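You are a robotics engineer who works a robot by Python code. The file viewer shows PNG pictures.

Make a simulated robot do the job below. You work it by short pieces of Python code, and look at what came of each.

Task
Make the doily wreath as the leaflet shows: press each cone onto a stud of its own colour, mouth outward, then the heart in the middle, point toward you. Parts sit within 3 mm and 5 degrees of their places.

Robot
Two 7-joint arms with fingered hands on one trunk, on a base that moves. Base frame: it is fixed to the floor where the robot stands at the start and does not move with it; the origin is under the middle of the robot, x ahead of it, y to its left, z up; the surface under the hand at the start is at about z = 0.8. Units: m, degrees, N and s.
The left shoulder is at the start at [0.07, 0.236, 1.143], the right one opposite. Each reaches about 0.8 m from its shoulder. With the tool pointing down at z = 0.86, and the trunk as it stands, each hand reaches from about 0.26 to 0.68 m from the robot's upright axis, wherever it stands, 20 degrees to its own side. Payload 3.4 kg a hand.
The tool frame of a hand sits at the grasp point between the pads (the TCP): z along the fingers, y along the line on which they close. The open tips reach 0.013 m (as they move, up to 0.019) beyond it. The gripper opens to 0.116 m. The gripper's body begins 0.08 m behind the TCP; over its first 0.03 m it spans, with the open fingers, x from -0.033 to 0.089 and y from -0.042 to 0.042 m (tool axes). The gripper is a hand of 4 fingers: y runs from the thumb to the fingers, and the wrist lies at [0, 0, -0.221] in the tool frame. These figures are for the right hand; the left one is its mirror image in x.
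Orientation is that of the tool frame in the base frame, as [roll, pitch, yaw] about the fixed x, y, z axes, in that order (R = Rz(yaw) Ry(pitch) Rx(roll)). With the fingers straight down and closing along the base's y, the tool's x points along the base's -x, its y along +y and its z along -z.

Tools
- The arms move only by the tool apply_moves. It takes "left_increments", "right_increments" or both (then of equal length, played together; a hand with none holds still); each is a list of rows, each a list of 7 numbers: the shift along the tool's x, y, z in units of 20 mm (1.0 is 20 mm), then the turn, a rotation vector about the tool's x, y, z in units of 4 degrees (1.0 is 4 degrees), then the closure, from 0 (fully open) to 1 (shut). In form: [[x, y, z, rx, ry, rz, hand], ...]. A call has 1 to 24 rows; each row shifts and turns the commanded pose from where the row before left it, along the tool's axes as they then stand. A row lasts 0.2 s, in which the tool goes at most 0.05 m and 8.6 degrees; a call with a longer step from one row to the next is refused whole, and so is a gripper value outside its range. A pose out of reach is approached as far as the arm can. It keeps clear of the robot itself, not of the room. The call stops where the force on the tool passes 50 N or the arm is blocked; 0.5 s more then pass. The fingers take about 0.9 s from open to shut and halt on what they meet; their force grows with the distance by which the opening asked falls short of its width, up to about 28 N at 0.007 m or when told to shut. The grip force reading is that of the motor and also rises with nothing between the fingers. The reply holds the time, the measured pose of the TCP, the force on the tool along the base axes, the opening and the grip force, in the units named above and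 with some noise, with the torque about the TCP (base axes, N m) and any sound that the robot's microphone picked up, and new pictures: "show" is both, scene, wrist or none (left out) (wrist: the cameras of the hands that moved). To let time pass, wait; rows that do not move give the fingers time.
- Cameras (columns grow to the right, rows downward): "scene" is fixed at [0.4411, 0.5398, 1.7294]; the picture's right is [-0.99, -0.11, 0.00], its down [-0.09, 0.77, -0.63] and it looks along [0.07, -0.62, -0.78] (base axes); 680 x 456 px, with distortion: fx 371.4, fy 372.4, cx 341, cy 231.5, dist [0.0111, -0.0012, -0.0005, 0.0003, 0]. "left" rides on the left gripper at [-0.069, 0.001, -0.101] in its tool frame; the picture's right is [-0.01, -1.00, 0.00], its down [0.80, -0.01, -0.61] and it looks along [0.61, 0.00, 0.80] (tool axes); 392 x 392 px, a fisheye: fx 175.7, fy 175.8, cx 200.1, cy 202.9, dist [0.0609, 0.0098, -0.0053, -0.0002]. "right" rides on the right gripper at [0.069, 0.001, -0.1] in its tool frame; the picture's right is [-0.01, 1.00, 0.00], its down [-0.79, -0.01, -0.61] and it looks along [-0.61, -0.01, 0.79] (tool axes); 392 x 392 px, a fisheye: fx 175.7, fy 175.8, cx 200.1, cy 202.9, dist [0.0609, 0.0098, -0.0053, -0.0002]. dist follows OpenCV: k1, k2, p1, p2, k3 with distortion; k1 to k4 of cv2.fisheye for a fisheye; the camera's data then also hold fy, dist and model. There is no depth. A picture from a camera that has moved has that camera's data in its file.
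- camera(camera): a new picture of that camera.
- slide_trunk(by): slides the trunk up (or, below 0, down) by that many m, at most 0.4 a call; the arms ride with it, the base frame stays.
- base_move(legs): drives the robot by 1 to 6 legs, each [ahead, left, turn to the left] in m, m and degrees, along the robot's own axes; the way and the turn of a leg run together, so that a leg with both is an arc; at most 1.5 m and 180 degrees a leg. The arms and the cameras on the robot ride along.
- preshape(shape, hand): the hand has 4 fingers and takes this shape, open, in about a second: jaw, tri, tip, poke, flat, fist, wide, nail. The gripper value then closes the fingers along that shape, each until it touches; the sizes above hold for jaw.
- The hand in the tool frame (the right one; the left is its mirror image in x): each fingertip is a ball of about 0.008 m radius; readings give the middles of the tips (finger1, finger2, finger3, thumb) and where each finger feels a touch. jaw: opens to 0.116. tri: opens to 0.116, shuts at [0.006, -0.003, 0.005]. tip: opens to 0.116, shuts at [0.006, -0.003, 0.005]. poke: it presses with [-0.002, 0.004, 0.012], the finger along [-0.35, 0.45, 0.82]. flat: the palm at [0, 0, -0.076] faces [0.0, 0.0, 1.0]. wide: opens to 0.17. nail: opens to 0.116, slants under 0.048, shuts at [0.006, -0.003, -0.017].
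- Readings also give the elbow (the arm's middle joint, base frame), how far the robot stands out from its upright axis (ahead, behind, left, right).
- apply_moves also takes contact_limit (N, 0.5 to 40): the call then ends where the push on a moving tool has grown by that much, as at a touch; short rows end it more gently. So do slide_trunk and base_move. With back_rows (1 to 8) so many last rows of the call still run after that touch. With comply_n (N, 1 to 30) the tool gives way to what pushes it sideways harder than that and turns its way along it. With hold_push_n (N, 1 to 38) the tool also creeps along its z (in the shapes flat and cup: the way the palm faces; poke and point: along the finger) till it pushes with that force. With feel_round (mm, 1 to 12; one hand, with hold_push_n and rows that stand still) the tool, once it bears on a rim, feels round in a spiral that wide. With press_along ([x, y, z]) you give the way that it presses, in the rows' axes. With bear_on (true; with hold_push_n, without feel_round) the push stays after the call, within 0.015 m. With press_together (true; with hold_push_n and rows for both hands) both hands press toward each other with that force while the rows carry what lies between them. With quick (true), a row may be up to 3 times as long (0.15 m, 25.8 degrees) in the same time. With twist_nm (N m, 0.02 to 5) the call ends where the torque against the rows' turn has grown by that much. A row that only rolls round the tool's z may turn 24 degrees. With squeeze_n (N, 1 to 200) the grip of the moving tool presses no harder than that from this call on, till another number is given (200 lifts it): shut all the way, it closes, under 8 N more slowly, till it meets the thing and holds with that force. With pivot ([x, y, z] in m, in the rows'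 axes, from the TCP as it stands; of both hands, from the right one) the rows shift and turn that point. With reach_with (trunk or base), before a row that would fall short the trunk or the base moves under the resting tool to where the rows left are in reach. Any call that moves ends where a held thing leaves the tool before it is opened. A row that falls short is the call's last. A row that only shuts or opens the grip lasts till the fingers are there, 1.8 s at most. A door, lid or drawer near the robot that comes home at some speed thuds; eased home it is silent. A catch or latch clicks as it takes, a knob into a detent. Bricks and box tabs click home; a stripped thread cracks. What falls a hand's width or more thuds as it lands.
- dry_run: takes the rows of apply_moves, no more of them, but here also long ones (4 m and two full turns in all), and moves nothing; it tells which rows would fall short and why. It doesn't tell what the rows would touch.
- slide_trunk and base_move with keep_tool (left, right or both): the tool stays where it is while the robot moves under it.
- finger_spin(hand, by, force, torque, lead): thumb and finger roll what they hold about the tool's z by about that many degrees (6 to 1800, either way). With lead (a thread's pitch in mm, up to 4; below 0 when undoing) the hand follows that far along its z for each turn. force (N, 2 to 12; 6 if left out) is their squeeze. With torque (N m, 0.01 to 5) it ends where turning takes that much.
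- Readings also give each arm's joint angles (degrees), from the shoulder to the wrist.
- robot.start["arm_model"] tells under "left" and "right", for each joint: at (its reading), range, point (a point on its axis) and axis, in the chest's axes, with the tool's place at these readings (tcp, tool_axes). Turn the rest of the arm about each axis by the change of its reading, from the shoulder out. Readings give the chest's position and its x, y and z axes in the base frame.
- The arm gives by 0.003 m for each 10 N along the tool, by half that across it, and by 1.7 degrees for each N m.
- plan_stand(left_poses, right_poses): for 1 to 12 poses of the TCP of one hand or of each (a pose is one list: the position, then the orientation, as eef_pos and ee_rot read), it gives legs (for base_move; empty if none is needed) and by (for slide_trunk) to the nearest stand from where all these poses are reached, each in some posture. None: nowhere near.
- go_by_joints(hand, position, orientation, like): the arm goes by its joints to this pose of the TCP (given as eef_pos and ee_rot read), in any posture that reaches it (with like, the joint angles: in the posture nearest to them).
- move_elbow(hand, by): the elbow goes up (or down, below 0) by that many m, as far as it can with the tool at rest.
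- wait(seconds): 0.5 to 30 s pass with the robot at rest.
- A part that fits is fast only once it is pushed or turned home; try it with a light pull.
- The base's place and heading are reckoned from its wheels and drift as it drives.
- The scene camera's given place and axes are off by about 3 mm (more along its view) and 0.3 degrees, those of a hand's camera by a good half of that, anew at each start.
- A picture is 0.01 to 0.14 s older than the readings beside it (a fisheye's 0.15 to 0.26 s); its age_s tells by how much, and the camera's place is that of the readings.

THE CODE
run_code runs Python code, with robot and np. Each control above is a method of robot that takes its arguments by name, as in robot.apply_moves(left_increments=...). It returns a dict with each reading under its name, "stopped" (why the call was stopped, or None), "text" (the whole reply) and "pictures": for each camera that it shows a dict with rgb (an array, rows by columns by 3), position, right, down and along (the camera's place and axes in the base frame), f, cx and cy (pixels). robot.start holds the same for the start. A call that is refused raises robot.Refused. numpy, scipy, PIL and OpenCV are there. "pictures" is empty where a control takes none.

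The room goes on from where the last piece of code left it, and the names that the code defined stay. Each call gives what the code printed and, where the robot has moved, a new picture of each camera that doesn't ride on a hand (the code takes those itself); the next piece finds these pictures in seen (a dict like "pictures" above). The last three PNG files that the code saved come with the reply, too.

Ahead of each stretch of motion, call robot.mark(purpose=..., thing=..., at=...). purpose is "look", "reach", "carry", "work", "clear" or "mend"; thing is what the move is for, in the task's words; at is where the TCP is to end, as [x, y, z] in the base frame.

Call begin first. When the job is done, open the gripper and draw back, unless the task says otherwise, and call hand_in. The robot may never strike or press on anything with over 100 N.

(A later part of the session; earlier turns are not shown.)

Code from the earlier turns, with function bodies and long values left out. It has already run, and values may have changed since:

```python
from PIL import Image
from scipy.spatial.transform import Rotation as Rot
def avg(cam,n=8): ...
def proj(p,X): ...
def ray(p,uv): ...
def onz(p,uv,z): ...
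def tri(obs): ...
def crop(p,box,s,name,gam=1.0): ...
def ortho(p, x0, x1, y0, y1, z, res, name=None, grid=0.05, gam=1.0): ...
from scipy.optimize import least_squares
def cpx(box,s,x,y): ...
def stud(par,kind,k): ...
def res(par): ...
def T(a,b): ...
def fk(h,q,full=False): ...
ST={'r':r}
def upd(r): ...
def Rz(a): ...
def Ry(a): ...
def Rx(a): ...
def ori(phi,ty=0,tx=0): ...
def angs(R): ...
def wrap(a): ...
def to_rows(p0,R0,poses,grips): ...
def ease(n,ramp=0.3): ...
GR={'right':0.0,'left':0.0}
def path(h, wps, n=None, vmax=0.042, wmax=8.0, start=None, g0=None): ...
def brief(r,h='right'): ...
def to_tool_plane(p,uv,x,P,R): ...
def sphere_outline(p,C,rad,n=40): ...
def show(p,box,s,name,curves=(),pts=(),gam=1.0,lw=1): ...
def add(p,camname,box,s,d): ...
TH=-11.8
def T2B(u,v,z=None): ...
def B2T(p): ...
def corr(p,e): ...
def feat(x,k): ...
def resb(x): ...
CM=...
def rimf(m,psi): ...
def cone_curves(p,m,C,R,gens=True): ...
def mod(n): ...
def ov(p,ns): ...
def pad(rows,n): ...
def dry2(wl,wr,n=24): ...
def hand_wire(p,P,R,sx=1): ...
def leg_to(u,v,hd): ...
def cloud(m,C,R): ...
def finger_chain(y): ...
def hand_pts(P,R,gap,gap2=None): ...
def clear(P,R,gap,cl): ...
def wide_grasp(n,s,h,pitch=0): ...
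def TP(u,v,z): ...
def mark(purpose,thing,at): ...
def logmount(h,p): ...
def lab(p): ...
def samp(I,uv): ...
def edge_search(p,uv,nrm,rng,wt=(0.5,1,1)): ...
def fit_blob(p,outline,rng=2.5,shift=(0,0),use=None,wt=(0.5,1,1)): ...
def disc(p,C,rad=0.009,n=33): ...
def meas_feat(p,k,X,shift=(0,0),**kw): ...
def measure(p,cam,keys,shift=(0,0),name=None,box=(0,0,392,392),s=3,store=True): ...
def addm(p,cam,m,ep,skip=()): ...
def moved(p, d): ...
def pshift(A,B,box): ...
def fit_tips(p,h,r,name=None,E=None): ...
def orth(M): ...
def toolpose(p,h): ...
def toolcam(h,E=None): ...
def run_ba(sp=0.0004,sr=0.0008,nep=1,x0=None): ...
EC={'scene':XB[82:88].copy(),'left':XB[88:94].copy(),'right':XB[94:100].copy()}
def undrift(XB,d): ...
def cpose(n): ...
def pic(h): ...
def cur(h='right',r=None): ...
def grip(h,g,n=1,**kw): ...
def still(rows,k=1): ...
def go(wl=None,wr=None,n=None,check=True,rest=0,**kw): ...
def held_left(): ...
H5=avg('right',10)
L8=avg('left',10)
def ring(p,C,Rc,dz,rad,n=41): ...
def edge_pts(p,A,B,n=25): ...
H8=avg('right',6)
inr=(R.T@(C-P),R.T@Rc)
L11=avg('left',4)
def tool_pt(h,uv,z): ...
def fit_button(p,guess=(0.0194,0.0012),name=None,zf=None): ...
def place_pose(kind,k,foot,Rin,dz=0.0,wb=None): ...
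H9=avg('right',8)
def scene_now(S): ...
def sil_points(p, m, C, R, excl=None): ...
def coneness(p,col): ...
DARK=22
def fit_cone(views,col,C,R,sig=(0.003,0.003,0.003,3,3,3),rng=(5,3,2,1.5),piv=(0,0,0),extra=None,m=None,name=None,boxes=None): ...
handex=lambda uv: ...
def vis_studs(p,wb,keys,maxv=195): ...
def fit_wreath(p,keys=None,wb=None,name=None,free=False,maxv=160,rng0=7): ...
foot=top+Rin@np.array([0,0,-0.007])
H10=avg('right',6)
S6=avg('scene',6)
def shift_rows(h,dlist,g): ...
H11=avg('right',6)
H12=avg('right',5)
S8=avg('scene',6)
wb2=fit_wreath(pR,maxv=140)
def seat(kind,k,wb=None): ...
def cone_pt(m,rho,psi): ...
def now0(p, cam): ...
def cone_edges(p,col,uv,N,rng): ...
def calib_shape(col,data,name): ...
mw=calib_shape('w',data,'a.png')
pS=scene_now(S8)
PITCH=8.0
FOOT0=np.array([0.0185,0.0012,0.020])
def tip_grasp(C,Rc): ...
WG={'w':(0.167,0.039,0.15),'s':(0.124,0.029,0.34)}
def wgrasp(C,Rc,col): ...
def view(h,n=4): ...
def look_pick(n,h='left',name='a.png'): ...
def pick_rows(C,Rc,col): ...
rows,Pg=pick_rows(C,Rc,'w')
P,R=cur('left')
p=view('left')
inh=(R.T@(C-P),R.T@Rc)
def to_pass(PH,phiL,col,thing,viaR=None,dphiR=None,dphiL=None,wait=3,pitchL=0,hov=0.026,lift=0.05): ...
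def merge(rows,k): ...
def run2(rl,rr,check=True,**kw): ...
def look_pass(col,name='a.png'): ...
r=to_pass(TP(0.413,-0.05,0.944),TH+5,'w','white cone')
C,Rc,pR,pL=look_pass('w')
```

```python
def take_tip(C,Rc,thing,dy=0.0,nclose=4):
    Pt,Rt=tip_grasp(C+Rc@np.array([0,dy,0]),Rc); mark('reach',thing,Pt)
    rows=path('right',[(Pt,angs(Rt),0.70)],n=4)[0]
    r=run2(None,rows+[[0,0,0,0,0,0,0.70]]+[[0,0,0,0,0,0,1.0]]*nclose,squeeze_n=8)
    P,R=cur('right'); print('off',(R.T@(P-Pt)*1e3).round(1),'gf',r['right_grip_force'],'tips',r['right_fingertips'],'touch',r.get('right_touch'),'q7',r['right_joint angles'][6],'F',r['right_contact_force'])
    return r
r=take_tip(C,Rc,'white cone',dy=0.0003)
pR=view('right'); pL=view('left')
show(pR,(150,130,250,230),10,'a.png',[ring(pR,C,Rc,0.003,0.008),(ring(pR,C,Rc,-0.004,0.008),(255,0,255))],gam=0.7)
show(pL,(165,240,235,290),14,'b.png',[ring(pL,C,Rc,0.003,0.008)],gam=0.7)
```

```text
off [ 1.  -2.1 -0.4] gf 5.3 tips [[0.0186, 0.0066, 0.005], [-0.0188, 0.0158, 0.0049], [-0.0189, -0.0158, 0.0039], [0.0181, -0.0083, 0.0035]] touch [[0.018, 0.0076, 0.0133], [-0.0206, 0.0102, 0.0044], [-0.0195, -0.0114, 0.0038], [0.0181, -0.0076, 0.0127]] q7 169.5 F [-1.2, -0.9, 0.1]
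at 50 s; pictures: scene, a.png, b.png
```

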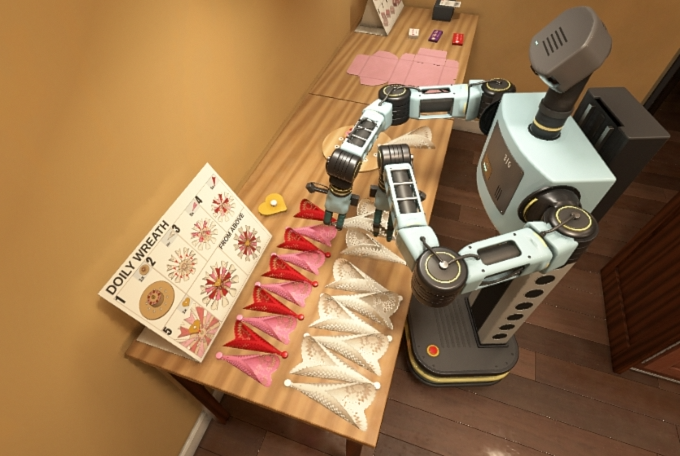

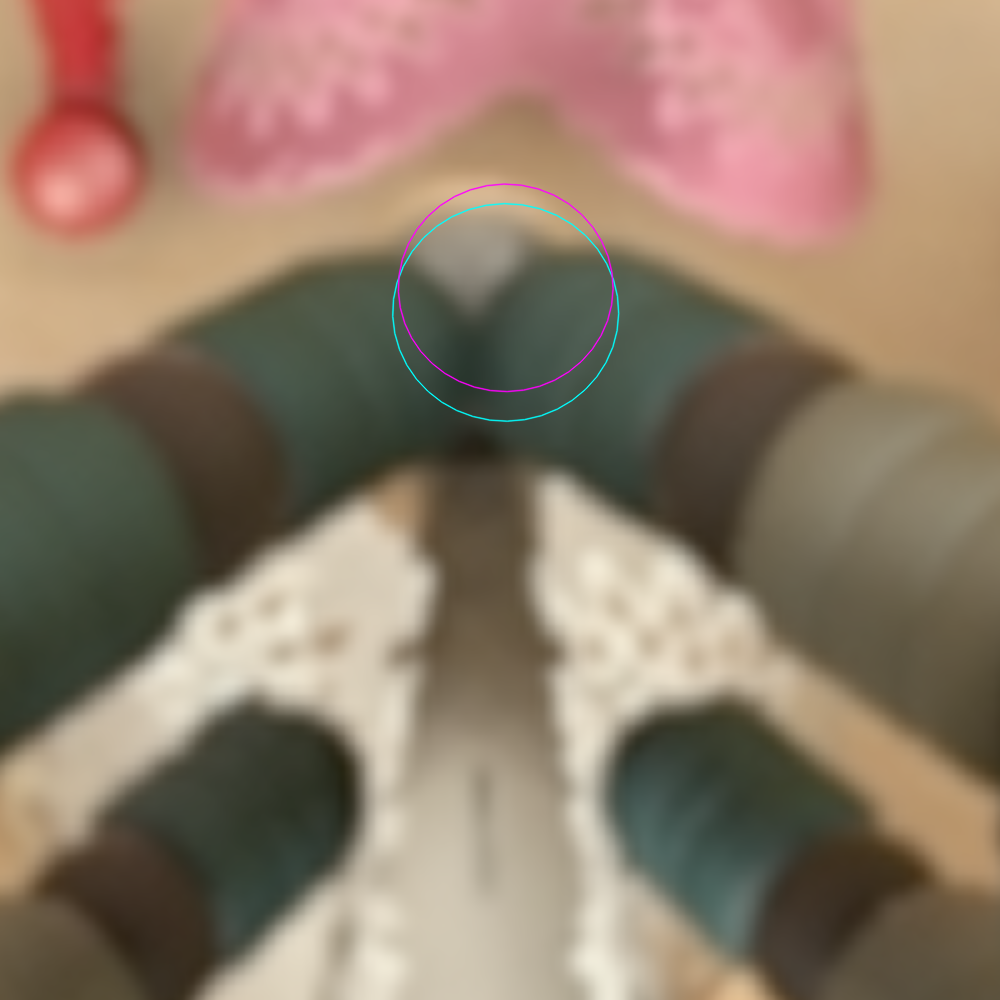

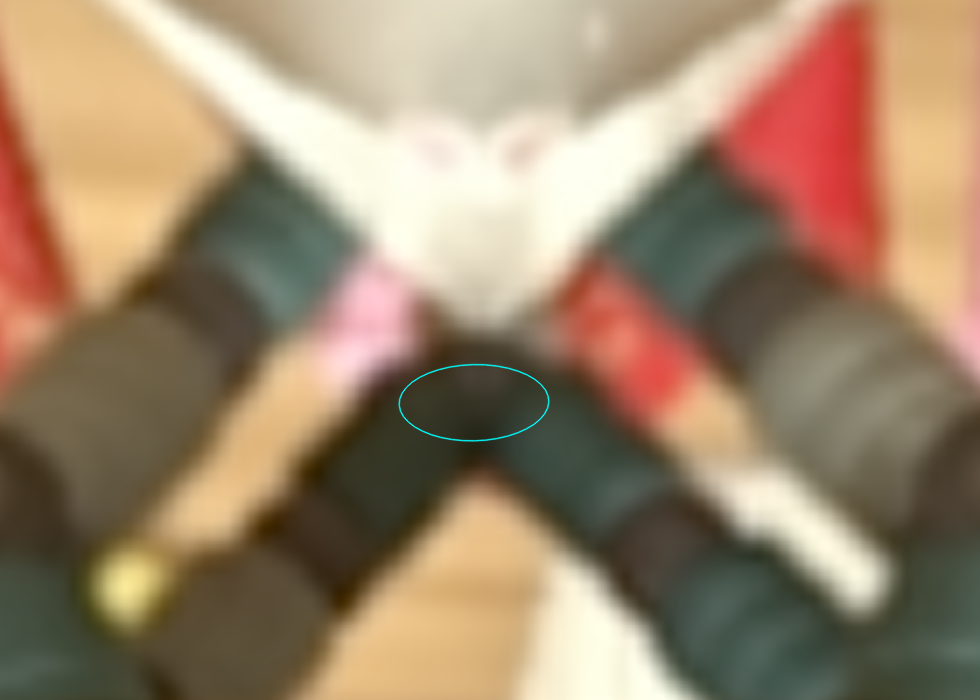

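```python
def left_release(thing,col,g=None,up=0.05):
    g=(0.1 if col=='w' else 0.3) if g is None else g
    Pl_,Rl_=cur('left'); mark('clear',thing,Pl_+[0,0,up])
    rows=[[0,0,0,0,0,0,g]]+path('left',[(Pl_+[0,0,up],angs(Rl_),g)],n=3,g0=g)[0]
    return run2(still(rows),None)
def look_inhand(C,Rc,col,name='a.png',useL=True):
    pR=view('right'); P,R=toolpose(pic('right'),'right'); V=[(pR,handex)]+([(view('left'),handex)] if useL else [])
    def ex(Cn,Rn):
        q=R.T@(Cn+Rn@np.array([0,0,-0.004])-P); return [(q[2]-0.0205)/0.0007]
    C,Rc=fit_cone(V,col,C,Rc,sig=(0.002,0.002,0.002,2,1.5,1.5),rng=(4,2,1.5),extra=ex,name=name)
    ft=R.T@(C+Rc@np.array([0,0,-0.004])-P); Rin=R.T@Rc
    print('foot',ft.round(4),'in-hand dev (yaw,pitch,roll)',Rot.from_matrix(ori(180,PITCH)@Rin).as_euler('ZYX',degrees=True).round(1))
    return ft,Rin
r=left_release('white cone','w'); print(r['right_grip_force'],r.get('right_touch'))
foot,Rin=look_inhand(C,Rc,'w')
def show_button(name,foot,Rin,p=None):
    p=p or avg('right',4); tc=dict(toolcam('right')); tc['rgb']=p['rgb']; tc.pop('_lab',None)
    show(tc,(175,135,220,180),16,name,[(ring(tc,foot,Rin,0.0068,0.008),(0,255,255)),(ring(tc,foot,Rin,0,0.008),(255,0,255))],gam=0.6)
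show_button('b.png',foot,Rin)
```

```text
5.5 [[0.0181, 0.0066, 0.0137], [-0.02, 0.011, 0.0044], [-0.0194, -0.0112, 0.004], [0.0183, -0.0082, 0.0118]]
fit mm [ 2.3 -1.7 -0.2] deg [-0.5 -0.7 -0.1] grow [-0.  0.] sd [0.3 0.3 0.6] [0.6 0.2 0.1] n [22, 117]
foot [0.015  0.0013 0.0203] in-hand dev (yaw,pitch,roll) [ 0.1 -1.  -0.4]
at 52 s; pictures: scene, a.png, b.png
```

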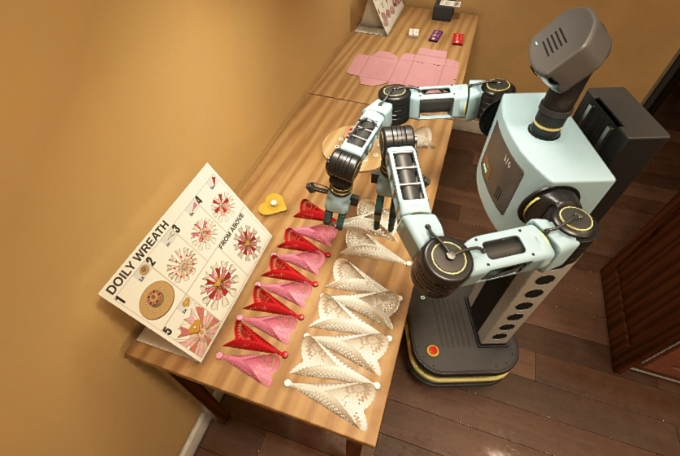

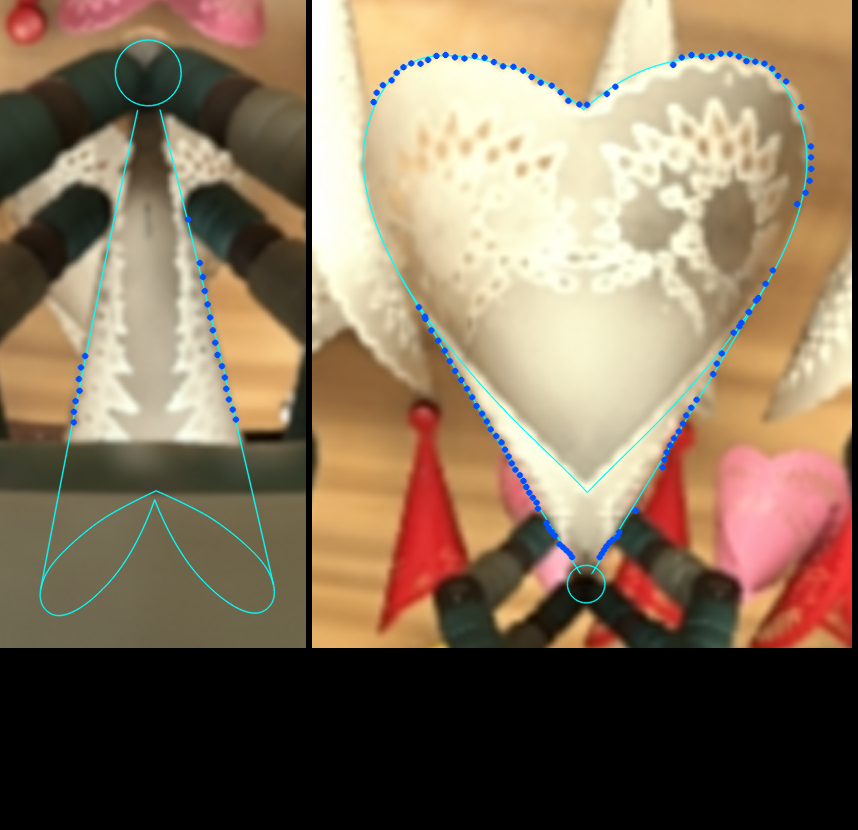

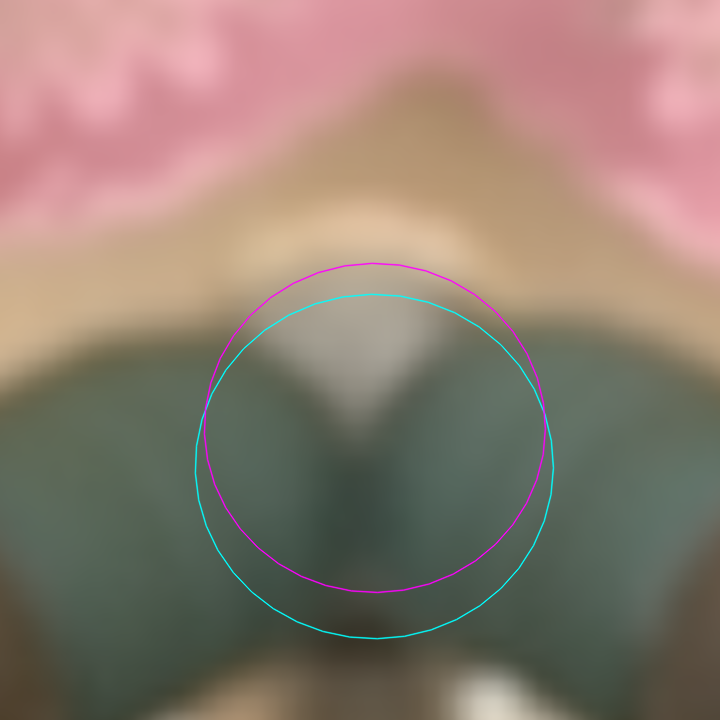

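```python
def button_xy(p,col,foot,Rin,name=None,rad=0.0074):
    tc=dict(toolcam('right')); tc['rgb']=p['rgb']
    for k in list(tc):
        if k.startswith('_'): tc.pop(k)
    t=np.radians(np.linspace(180-42,180+42,21)); ft=np.array([0.018,0.0010,foot[2]]); global DARK
    dk=DARK; DARK=5
    loc=np.c_[rad*np.cos(t),rad*np.sin(t),np.full(len(t),0.0068)]@Rin.T
    for rg in (4,2,1.5):
        uv=proj(tc,ft+loc); c=proj(tc,ft+Rin@[0,0,0.0068])[0]; N=uv-c; N/=np.linalg.norm(N,axis=1)[:,None]
        dd,w=cone_edges(tc,col,uv,N,rg); tg=uv+dd[:,None]*N
        f=lambda x:np.r_[((proj(tc,np.r_[x*1e-3,ft[2]]+loc)-tg)*N).sum(1)*w/0.4,(x[1]-1.0)/0.7]
        x=least_squares(f,ft[:2]*1e3,loss='soft_l1').x; ft=np.r_[x*1e-3,ft[2]]
    DARK=dk
    im=show(tc,(175,135,220,180),12,name,[(ring(tc,ft,Rin,0.0068,rad),(0,255,255)),(ring(tc,ft,Rin,0,0.008),(255,0,255))],[tg[w>0]] if (w>0).any() else [],gam=0.6)
    return ft,im,int((w>0).sum())
ims=[]
for p,z in((H9,0.019),(H10,0.019),(H11,0.019),(avg('right',4),0.0205)):
    ft,im,k=button_xy(p,'w',[0,0,z],Rin); print(ft.round(4),k); ims.append(im)
Image.fromarray(np.vstack([np.hstack(ims[:2]),np.hstack(ims[2:])])).save('b.png')
foot=ft
def carry(kind,k,thing,dphi=None,wl=None,hov=0.010,via=None,n=None):
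    Ph,Rh=place_pose(kind,k,foot,Rin,hov); P,R=cur('right'); a0=angs(R); a1=angs(Rh)
    dR=wrap(a1[0]-a0[0]) if dphi is None else wrap(a1[0]-a0[0]-dphi)+dphi
    zc=0.921 if kind=='w' else 0.935
    dv=P-Ph; dv[2]=0; L=np.linalg.norm(dv); dv/=L
    W=[]; done=0
    for q,fr in (via or []):
        W.append((q,[a0[0]+fr*dR,a0[1],0],1.0,(fr-done)*dR)); done=fr
    if not via:
        q=Ph+dv*L*0.5; q[2]=max(zc+0.006,P[2]); W.append((q,[a0[0]+0.55*dR,a0[1],0],1.0,0.55*dR)); done=0.55
    q=Ph+dv*0.022; q[2]=zc-0.006 if kind=='w' else zc; W.append((q,[a1[0]-0.02*dR,a1[1],a1[2]],1.0,(0.98-done)*dR))
    W.append((Ph+[0,0,0.028]+dv*0.001,a1,1.0,0.02*dR)); W.append((Ph,a1,1.0,0))
    rr=path('right',W,start=(P,R),n=n)[0]; 
    # slow the last stretch
    last=rr.pop(); rr+= [[v*0.65 for v in last[:6]]+[1.0],[v*0.35 for v in last[:6]]+[1.0]]
    rl=path('left',wl,n=max(len(rr)-2,len(path('left',wl)[0])))[0] if wl else None
    mark('carry',thing,Ph-[0,0,hov]); return run2(still(rl,2) if rl else None,still(rr,2))
def left_to(n):
    Pg,Rg,g=wgrasp(*cpose(n),n[0]); Pl_,_=cur('left'); dv=Pl_-Pg; dv[2]=0
    return [(Pg+0.25*dv+[0,0,0.115],angs(Rg),g),(Pg+[0,0,0.055],angs(Rg),g)]
r=carry('w',9,'white cone',wl=left_to('w6'),hov=0.012); brief(r)
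def look_place(kind,k,col,name='a.png',upd_yaw=True):
    global foot,Rin
    raw=avg('right',5); p=corr(raw,EC['right']); P,R=toolpose(raw,'right')
    wb=fit_wreath(p,maxv=140)
    ft,im,cnt=button_xy(raw,col,foot,Rin); print('button',ft.round(4),cnt,'was',foot.round(4))
    if cnt>=8: foot=ft
    Rc=R@Rin; C=P+R@foot+Rc@np.array([0,0,0.004])
    C2,R2=fit_cone([(p,handex)],col,C,Rc,sig=(0.0002,0.0003,0.0002,0.1,0.1,1.5),rng=(3,2,1.5))
    if upd_yaw: Rin=R.T@R2
    F=P+R@foot; S=stud(wb,kind,k); e=Rot.from_matrix(seat(kind,k,wb)[1].T@R@Rin).as_euler('ZYX',degrees=True)
    print('foot-stud mm',((F-S)*1e3).round(1),'angle err (yaw,pitch,roll)',e.round(1))
    a=show(p,(100,20,300,290),4,None,[disc(p,stud(wb,kk,i),0.0095) for kk in 'wu' for i in range(10)]+cone_curves(p,mod(col),C2,R2)[2:])
    Image.fromarray(np.hstack([a,np.pad(im,((0,a.shape[0]-im.shape[0]),(0,0),(0,0)))])).save(name)
    return wb
wb=look_place('w',9,'w')
```

```text
[0.0172 0.0015 0.019 ] 21
[0.0176 0.0018 0.019 ] 21
[ 0.0195 -0.0019  0.019 ] 13
[0.0165 0.0006 0.0205] 21
t 55.9 stopped None pos [0.4169, -0.5725, 0.8375] ang [-29.8   8.7  -0.6] F [0.1, 0.0, -0.4] T [-0.01, -0.01, -0.02] gap 0.0065 gf 3.2
   tips [[0.0192, 0.0059, 0.003], [-0.0192, 0.0158, 0.0043], [-0.0189, -0.0173, 0.0036], [0.0174, -0.0074, 0.0037]] q [27.0, 102.6, -51.2, 127.3, 75.1, -62.0, 162.7] base [0.0144, -0.2092, 8.1]
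   >> right_mean force: [0.07, -0.17, -0.25]
   >> right_touch: [-, [-0.0203, 0.0107, 0.0039], [-0.0196, -0.0116, 0.0036], -]
   >> left joints allow a turn about the tool's z of: [300.0, -40.0]
   >> right joints allow a turn about the tool's z of: [10.0, -330.0]
wreath shift [ 1.48 -1.51  1.59 -0.06] used ['U0', 'U1', 'U8', 'U9', 'S1', 'S7'] res [0.2 0.1 0.1 0.1 0.1 0.1]
button [0.0194 0.001  0.0205] 0 was [0.0165 0.0006 0.0205]
fit mm [-0.  -0.1  0. ] deg [ 0.  -0.  -0.8] grow [-0.] sd [0.2 0.3 0.2] [0.1 0.1 0.2] n [32]
foot-stud mm [-0.3 -1.3 11.8] angle err (yaw,pitch,roll) [-0.7 -0.2  0.3]
at 56 s; pictures: scene, b.png, a.png
```

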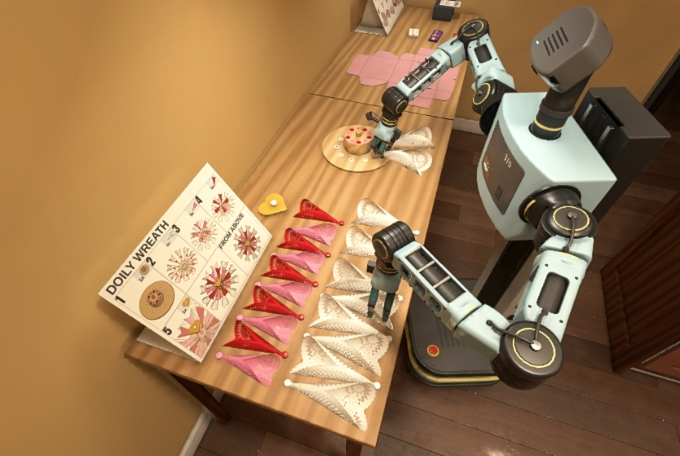

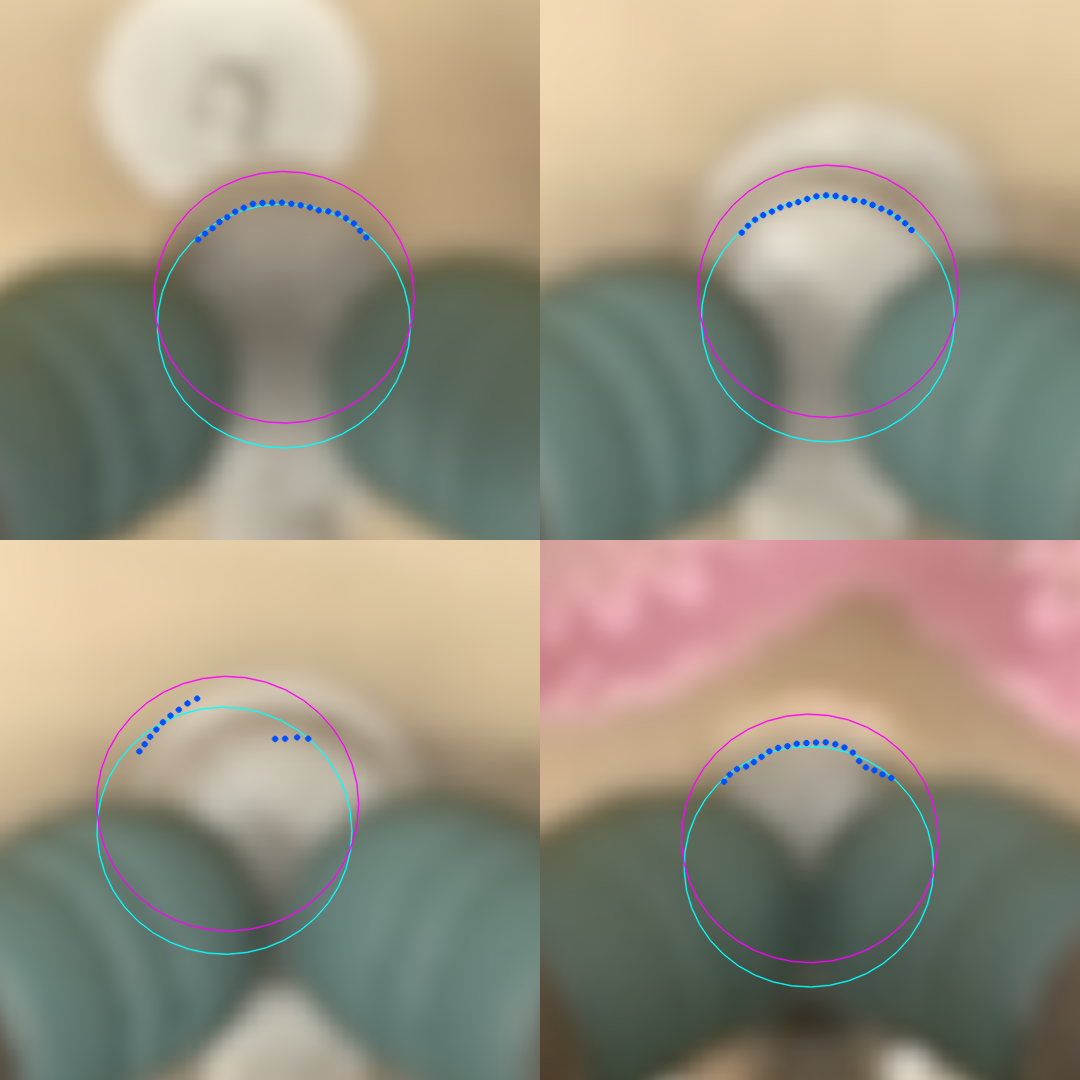

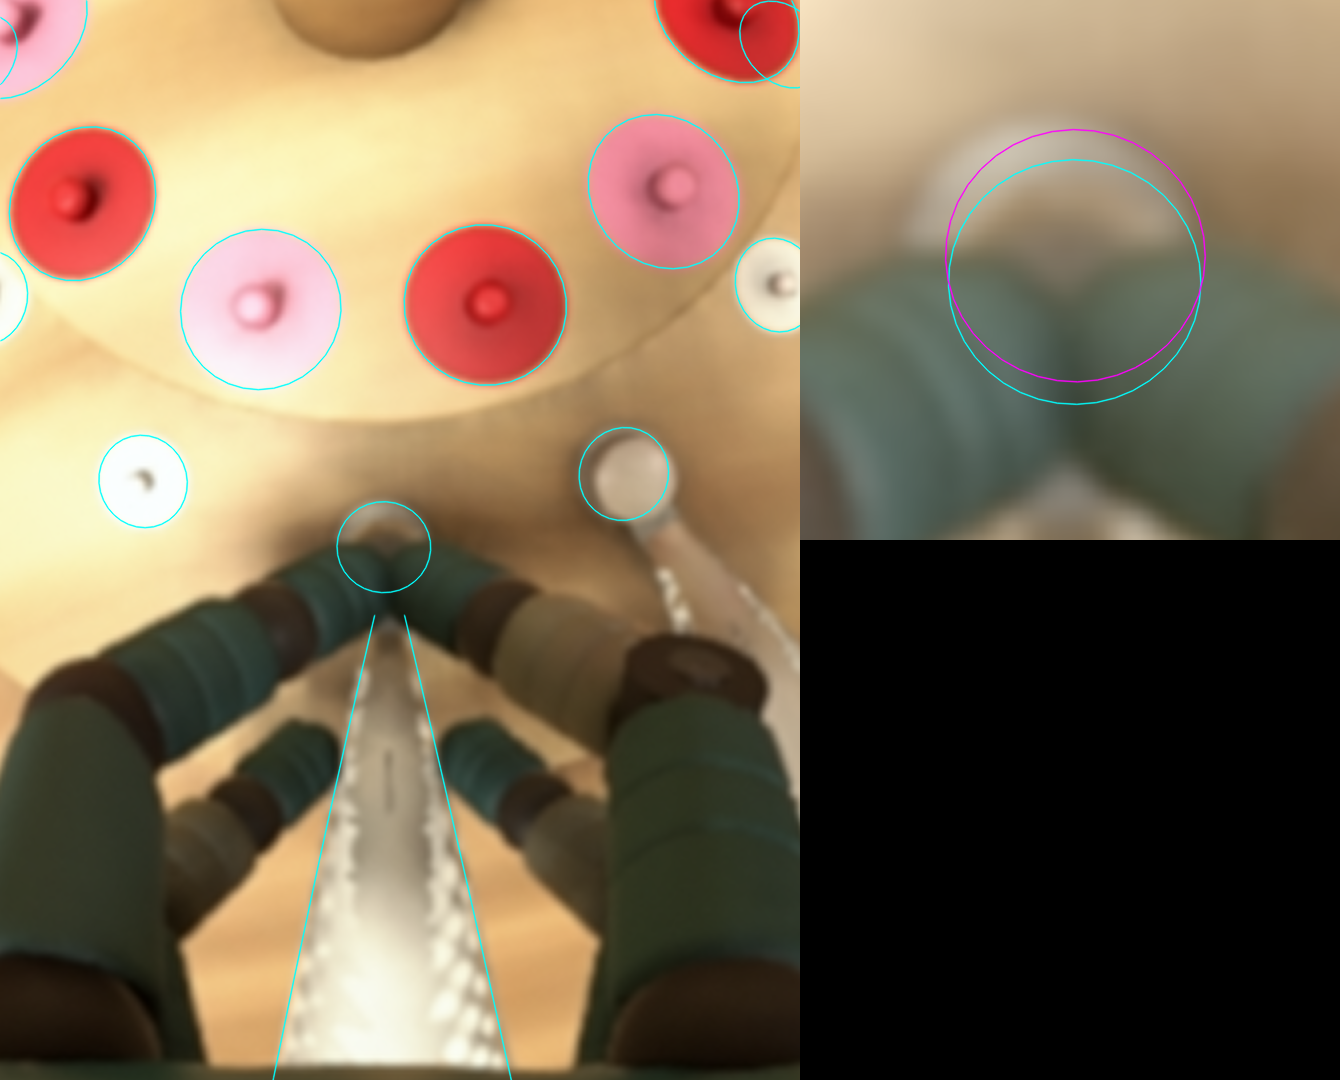

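```python
def set_foot(x12,y12):
    # x12,y12: top of the foot's arc in the 12x button panel
    global foot
    u,v=cpx((175,135),12,x12,y12); tc=toolcam('right')
    def f(x):
        o=ring(tc,np.r_[x*1e-3,foot[2]],Rin,0,0.008,121); return [(o[:,0].min()+o[:,0].max())/2-u,o[:,1].min()-v]
    foot=np.r_[least_squares(f,foot[:2]*1e3,diff_step=1e-3).x*1e-3,foot[2]]; print('foot',foot.round(4))
def press(kind,k,wb,thing,push=5,nrows=6,h0=0.002):
    Pp,Rp=place_pose(kind,k,foot,Rin,h0,wb); P,R=cur('right'); a=angs(Rp)
    mark('carry',thing,Pp-[0,0,h0])
    mid=Pp.copy(); mid[2]=Pp[2]+0.35*(P[2]-Pp[2])
    rows=to_rows(P,R,[(0.8*mid+0.2*P,Rp),(0.5*(mid+Pp),Rp),(Pp,Rp)],[1.0]*3)
    r=run2(None,rows,check=False)
    raw=avg('right',2); P,R=toolpose(raw,'right'); w2=fit_wreath(corr(raw,EC['right']),wb=wb,maxv=140,rng0=4); e=stud(w2,kind,k)-(P+R@foot); print('before press: stud-foot',(e*1e3).round(1),'F',r['right_contact_force'])
    if np.hypot(e[0],e[1])>0.003: print('too far off'); return r,w2
    mark('work',thing,P+e)
    rows=[[*map(float,R.T@np.array([e[0],e[1],0])/0.02*0.7),0,0,0,1.0]]+[[0,0,0,0,0,0,1.0]]*(nrows-1)
    r=run2(None,rows,check=False,hold_push_n=push,press_along=[float(v) for v in R.T@np.array([0,0,-1.])])
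    print([l for l in r['text'].split('\n') if l.startswith(('heard','right_mean','right_touch','right_contact'))])
    return r,w2
set_foot(275,183)
r,wb=press('w',9,wb,'white cone')
raw=avg('right',4); p=corr(raw,EC['right']); w2=fit_wreath(p,wb=wb,maxv=140,rng0=4); P,R=cur('right')
show(p,(165,120,235,190),12,'a.png',[disc(p,stud(w2,'w',9),0.0095),(ring(p,P+R@foot,R@Rin,0,0.008),(255,0,255))],gam=0.6)
```

```text
foot [0.0159 0.0009 0.0205]
wreath shift [-0.76 -0.51 -1.38  0.04] used ['U0', 'U1', 'U8', 'U9', 'S1', 'S7'] res [0.2 0.  0.1 0.1 0.2 0.2]
before press: stud-foot [-0.2  0.3 -2.5] F [0.7, -0.9, -1.1]
['right_contact_force: [-0.3, -2.5, 5.2]', 'right_mean force: [-0.15, -1.69, 5.15]', 'right_touch: [-, [-0.0205, 0.0097, 0.0039], [-0.0192, -0.0112, 0.004], -]', 'heard: snap']
wreath shift [-0.61  2.04  0.47 -0.02] used ['U0', 'U1', 'U8', 'U9', 'S1', 'S7', 'S8'] res [0.2 0.  0.2 0.  0.3 0.3 0.1]
at 58 s; pictures: scene, a.png
```

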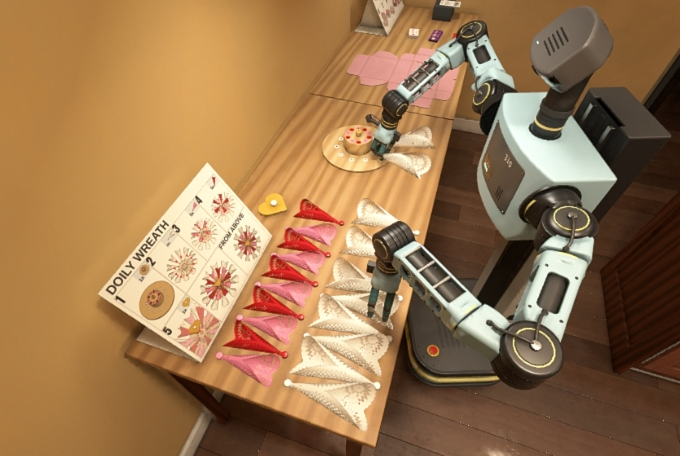

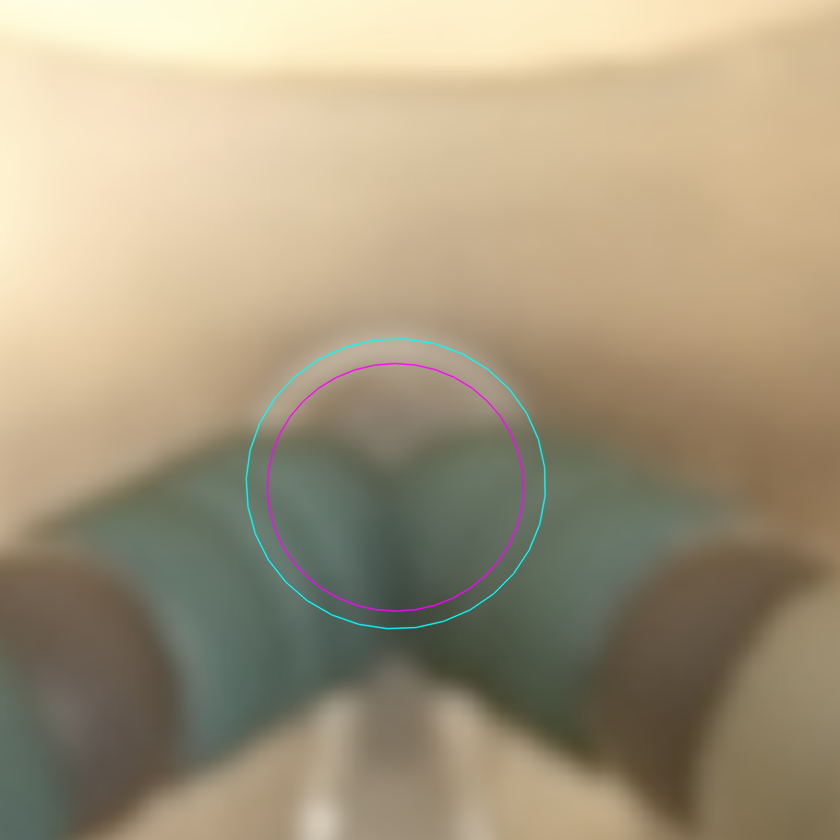

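```python
PLACED=[('w',0,'w')]
def release_rows(up=0.085,g=0.68,g1=None):
    P,R=cur('right'); a=angs(R); g1=g if g1 is None else g1
    rows=shift_rows('right',[[0,0,0.0012],[0,0,0.0006]],g1)
    rows+=path('right',[(P+[0,0,0.02],a,g1),(P+[0,0,up],[a[0],a[1]*0.5,0],g)],n=6,start=(P+[0,0,0.0018],R),g0=g1)[0]
    return rows,P+[0,0,up]
def check_placed(kind,k,col,name='b.png',wb=None):
    p=view('right',5); w2=fit_wreath(p,keys=free_studs(),wb=wb,maxv=150); C,Rc=seat(kind,k,w2)
    uv,o,dr,e=meas_button(p,C)
    d_=Rc.T@(onz(p,uv,C[2]+0.003)[0]-C); print('button off seat mm (radial, side)',(d_[:2]*1e3).round(1))
    fit_cone([(p,handex)],col,C,Rc,sig=(0.0005,0.0005,0.0003,3,3,3),rng=(4,2,1.5),name=name)
def meas_button(p,C):
    o=ring(p,C,np.eye(3),0.003,0.0077); x,e=fit_blob(p,o,rng=2); return proj(p,C+[0,0,0.003])[0]+x[:2],o+x[:2],x[2],e
def free_studs():
    used={('S' if a=='w' else 'U')+str(b%10) for a,b,c in PLACED}
    return [k for k in [f'U{i}' for i in range(10)]+[f'S{i}' for i in range(10)] if k not in used]
_fw=fit_wreath
def fit_wreath(p,keys=None,**kw): return _fw(p,keys=keys or free_studs(),**kw)
def after_pick(C,Rc,col,name='c.png'):
    global inh
    P,R=cur('left'); p=view('left')
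    C,Rc=fit_cone([(p,handex)],col,C,Rc,sig=(0.002,0.002,0.001,1,0.7,2),rng=(4,2,1.5),name=name); inh=(R.T@(C-P),R.T@Rc); print('in left',inh[0].round(4),'gf',ST['r']['left_grip_force'],ST['r'].get('left_touch'))
def pick_rows(C,Rc,col,pitch=0):
    Pg,Rg,g=wgrasp(C,Rc,col); rows=path('left',[(Pg,angs(Rg),g)],n=5)[0]
    return rows+[[0,0,0,0,0,0,g]]+[[0,0,0,0,0,0,1.0]]*5,Pg
PLACED.append(('w',9,'w'))
C,Rc=look_pick('w6')
rl,Pg=pick_rows(C,Rc,'w'); rr,Pu=release_rows()
mark('reach','white cone',Pg)
r=run2(rl,rr,squeeze_n=5); brief(r)
check_placed('w',9,'w',wb=wb)
after_pick(C,Rc,'w')
```

```text
fit mm [ 0.1 -0.3  0.1] deg [-0.   0.1 -0.1] grow [-0.3] sd [0.4 0.3 0.9] [0.3 0.2 0.1] n [113]
t 61.2 stopped None pos [0.4189, -0.5707, 0.9112] ang [-29.1   4.4   0.5] F [0.4, 0.6, 0.3] T [0.0, 0.0, 0.0] gap 0.0383 gf 0.1
   tips [[0.0184, 0.026, 0.004], [-0.0185, 0.0272, 0.0038], [-0.0192, -0.027, 0.0035], [0.0188, -0.0271, 0.0039]] q [33.3, 107.7, -43.8, 126.7, 92.7, -71.4, 153.1] base [0.0144, -0.2092, 8.1]
   >> right_mean force: [-0.15, -0.28, -0.17]
   >> left joints allow a turn about the tool's z of: [300.0, -40.0]
   >> right joints allow a turn about the tool's z of: [20.0, -320.0]
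wreath shift [-1.09 -0.71 -0.64 -0.12] used ['U0', 'U1', 'U2', 'U3', 'U6', 'U7', 'U8', 'U9', 'S1', 'S2', 'S6', 'S7', 'S8'] res [0.2 0.  0.1 0.1 0.1 0.1 0.1 0.1 0.1 0.2 0.1 0.1 0.1]
button off seat mm (radial, side) [0.4 0.1]
fit mm [ 0.5 -0.2  0.2] deg [-0.  -0.7 -0.2] grow [0.3] sd [0.4 0.3 0.3] [0.5 0.3 0.2] n [126]
fit mm [1.8 1.1 0.3] deg [-0.3 -0.2  0.5] grow [-0.3] sd [0.3 0.4 0.7] [0.6 0.2 0.1] n [114]
in left [ 0.1645 -0.0006  0.0426] gf 5.0 [[-0.0201, 0.0478, 0.0], [0.0171, 0.038, 0.0027], [0.0166, -0.0378, 0.0037], [-0.0198, -0.0463, 0.0003]]
at 61 s; pictures: scene, a.png, b.png, c.png
```

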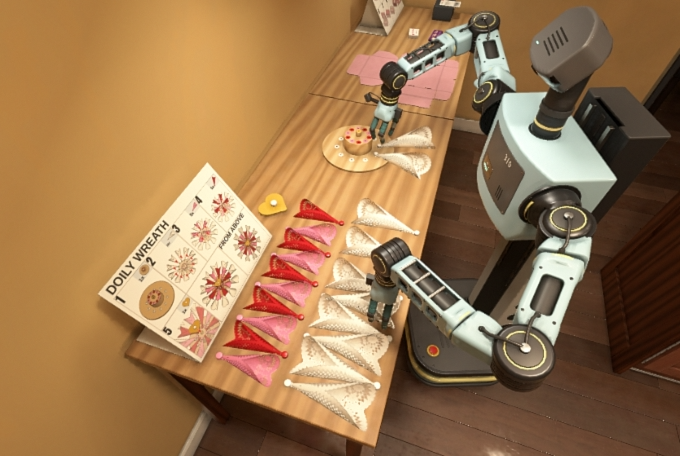

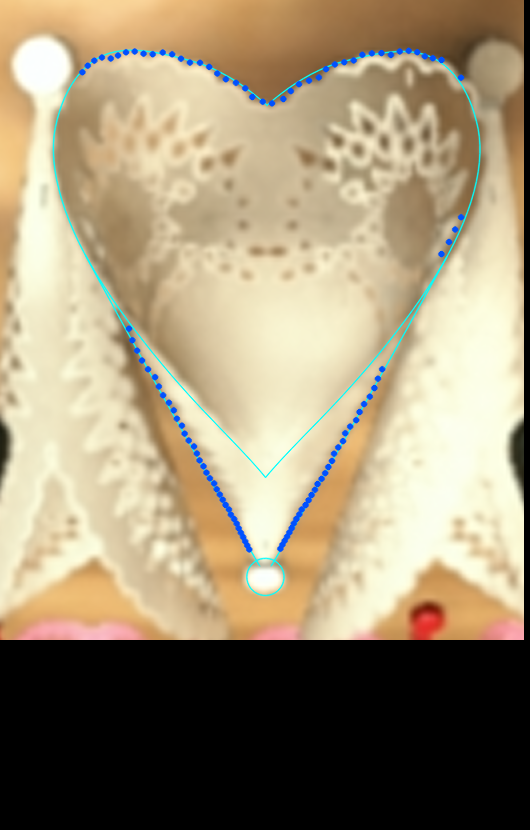

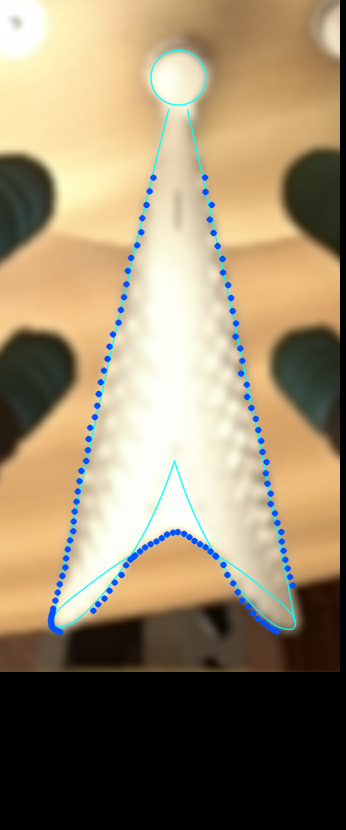

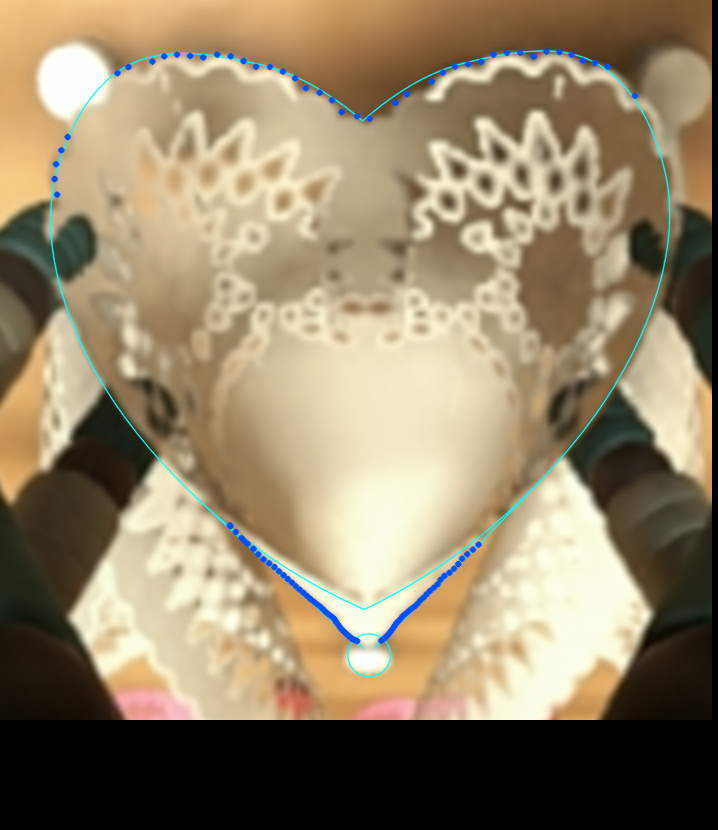

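```python
print(r['right_elbow'],r['left_elbow'],r['chest position'])
FOOT0=np.array([0.0195,0.0012,0.0205])
r=to_pass(TP(0.43,-0.05,0.944),TH+9,'w','white cone',wait=0); brief(r); brief(r,'left'); print(r['right_elbow'],r['left_elbow'])
C,Rc,pR,pL=look_pass('w')
print(Rot.from_matrix(Rc).as_euler('ZYX',degrees=True).round(1))
show(pR,(170,120,230,180),14,'b.png',[ring(pR,C,Rc,0.003,0.008),(ring(pR,C,Rc,-0.004,0.008),(255,0,255))],gam=0.7)
```

```text
[0.1376, -0.6973, 1.2148] [0.163, 0.2856, 1.105] [0.0179, -0.2079, 1.1481]
t 64.6 stopped None pos [0.5514, -0.1417, 0.9416] ang [-2.2  7.7  0.1] F [0.0, -0.1, -0.1] T [0.02, 0.0, 0.0] gap 0.0375 gf 0.1
   tips [[0.0184, 0.026, 0.004], [-0.0185, 0.0272, 0.0038], [-0.0192, -0.027, 0.0035], [0.0177, -0.0254, 0.0039]] q [78.0, 9.5, -70.8, 74.5, 66.1, -100.2, 160.0] base [0.0144, -0.2092, 8.1]
   >> left joints allow a turn about the tool's z of: [330.0, -10.0]
   >> right joints allow a turn about the tool's z of: [10.0, -330.0]
t 64.6 stopped None pos [0.4093, -0.1358, 0.9471] ang [-2.9  0.2 -0.1] F [0.3, 0.0, 0.1] T [0.0, 0.0, -0.02] gap 0.0818 gf 4.9
   tips [[-0.0192, 0.0528, 0.0036], [0.0194, 0.0443, 0.0041], [0.0184, -0.0434, 0.0044], [-0.0176, -0.0528, 0.0042]] q [85.5, 21.7, -82.2, 105.8, -92.8, 96.9, 162.6] base [0.0144, -0.2092, 8.1]
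   >> left joints allow a turn about the tool's z of: [330.0, -10.0]
   >> right joints allow a turn about the tool's z of: [10.0, -330.0]
[0.3887, -0.4102, 1.1031] [0.301, 0.1468, 1.1322]
fit mm [ 0.5 -0.4  1.2] deg [ 0.4 -0.3 -0.1] grow [-1.4 -0.7] sd [0.4 0.1 0.7] [0.5 0.2 0.1] n [17, 129]
[177.5  -0.3   0.1]
at 65 s; pictures: scene, a.png, b.png
```

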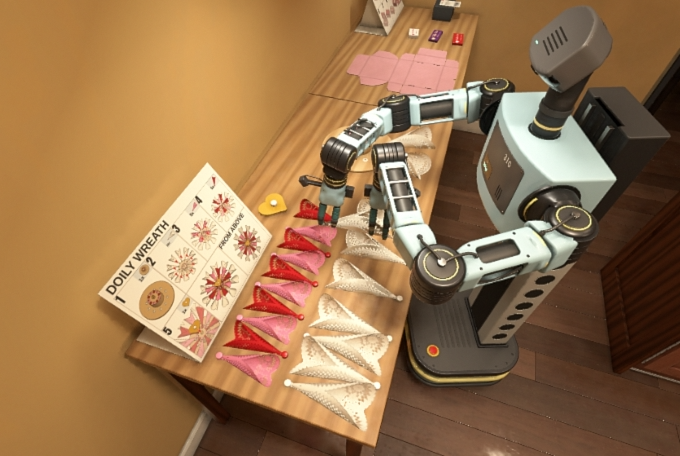

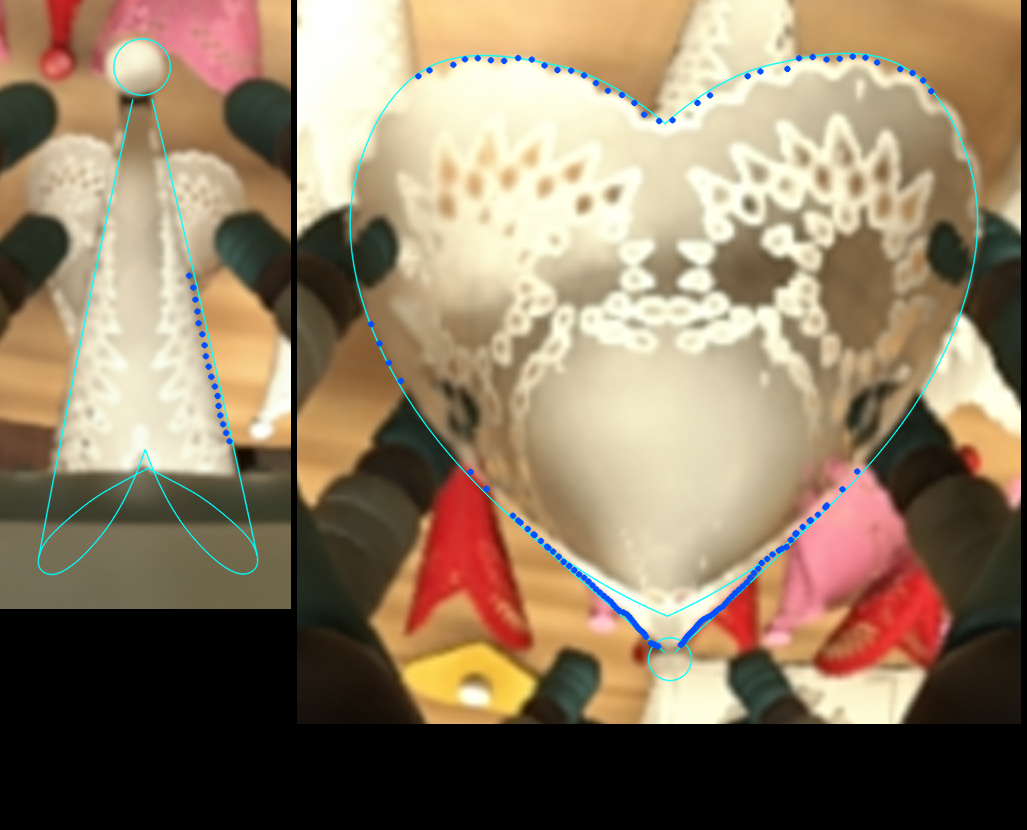

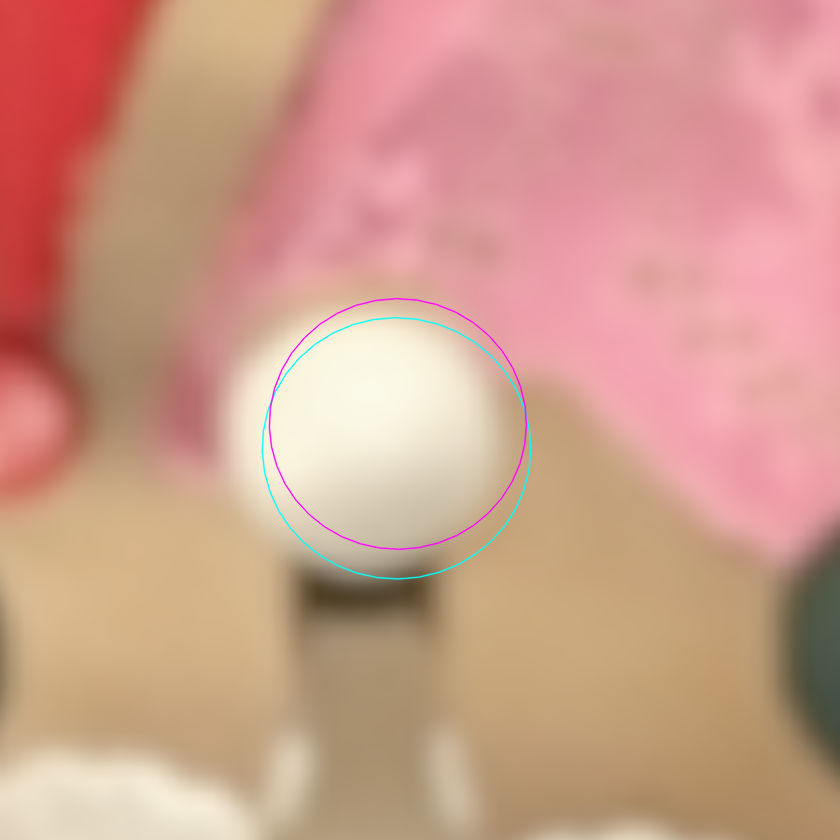

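```python
def refine_button(p,C,Rc,name=None,rng=4):
    o=ring(p,C,Rc,0.003,0.0080); x,e=fit_blob(p,o,rng=rng,wt=(0.7,1,1)); T_=C+Rc@[0,0,0.003]
    uv=proj(p,T_)[0]+x[:2]; dr=ray(p,uv)[0]; Xn=p['position']+dr*((T_-p['position'])@dr)
    print('button shift px',x.round(1),'e',round(e,2),'mm',(Rc.T@(Xn-T_)*1e3).round(1))
    if name: c=uv.round().astype(int); show(p,(c[0]-22,c[1]-22,c[0]+22,c[1]+22),12,name,[o,(o+x[:2],(255,0,255))],gam=0.7)
    return C+(Xn-T_) if (e<0.5 and abs(x[2])<1.3) else C
def take_tip(C,Rc,thing,nclose=3,sq=6):
    Pt,Rt=tip_grasp(C,Rc); mark('reach',thing,Pt)
    rows=path('right',[(Pt,angs(Rt),0.70)],n=4)[0]
    last=rows.pop(); rows+=[[v*0.7 for v in last[:6]]+[0.70],[v*0.3 for v in last[:6]]+[0.70]]
    r=run2(None,rows+[[0,0,0,0,0,0,1.0]]*nclose,squeeze_n=sq)
    P,R=cur('right'); print('off',(R.T@(P-Pt)*1e3).round(1),'gf',r['right_grip_force'],'tips',r['right_fingertips'],'touch',r.get('right_touch'),'q7',r['right_joint angles'][6],'F',r['right_contact_force'])
    return r
C=refine_button(pR,C,Rc,'a.png')
r=take_tip(C,Rc,'white cone')
def holding(r):
    t=r.get('right_touch'); return bool(t) and t[1] is not None and t[2] is not None
if holding(r):
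    r=left_release('white cone','w'); print(r['right_grip_force'],r.get('right_touch'))
    foot,Rin=look_inhand(C,Rc,'w','b.png')
    foot,im,k=button_xy(avg('right',4),'w',[0,0,0.0205],Rin,'c.png'); print(foot.round(4),k)
```

```text
button shift px [-2.4 -0.6  0.2] e 0.23 mm [-0.5 -2.  -0. ]
off [ 0.3 -0.2  2.3] gf 5.8 tips [[0.0191, 0.0099, 0.0038], [-0.0188, 0.0186, 0.005], [-0.0191, -0.0141, 0.0053], [0.0182, -0.0051, 0.0034]] touch [[0.019, 0.0096, 0.0117], [-0.0194, 0.014, 0.0029], [-0.02, -0.0082, 0.0038], [0.0191, -0.0046, 0.0117]] q7 159.9 F [0.1, 0.1, 0.9]
STOPPED stopped in row 2 (right hand): the held thing left the tool; the commanded pose is now the measured one
5.8 [None, [-0.0193, 0.0135, 0.004], [-0.0198, -0.0079, 0.004], None]
fit mm [-0.1  3.6 -2.2] deg [ 4.1 -0.8 -0.2] grow [-0.  -0.6] sd [0.3 0.4 0.6] [0.6 0.2 0.1] n [16, 102]
foot [0.019  0.0054 0.0202] in-hand dev (yaw,pitch,roll) [-0.3 -0.8  4.4]
[0.0181 0.0009 0.0205] 13
at 79 s; pictures: scene, a.png, b.png, c.png
```

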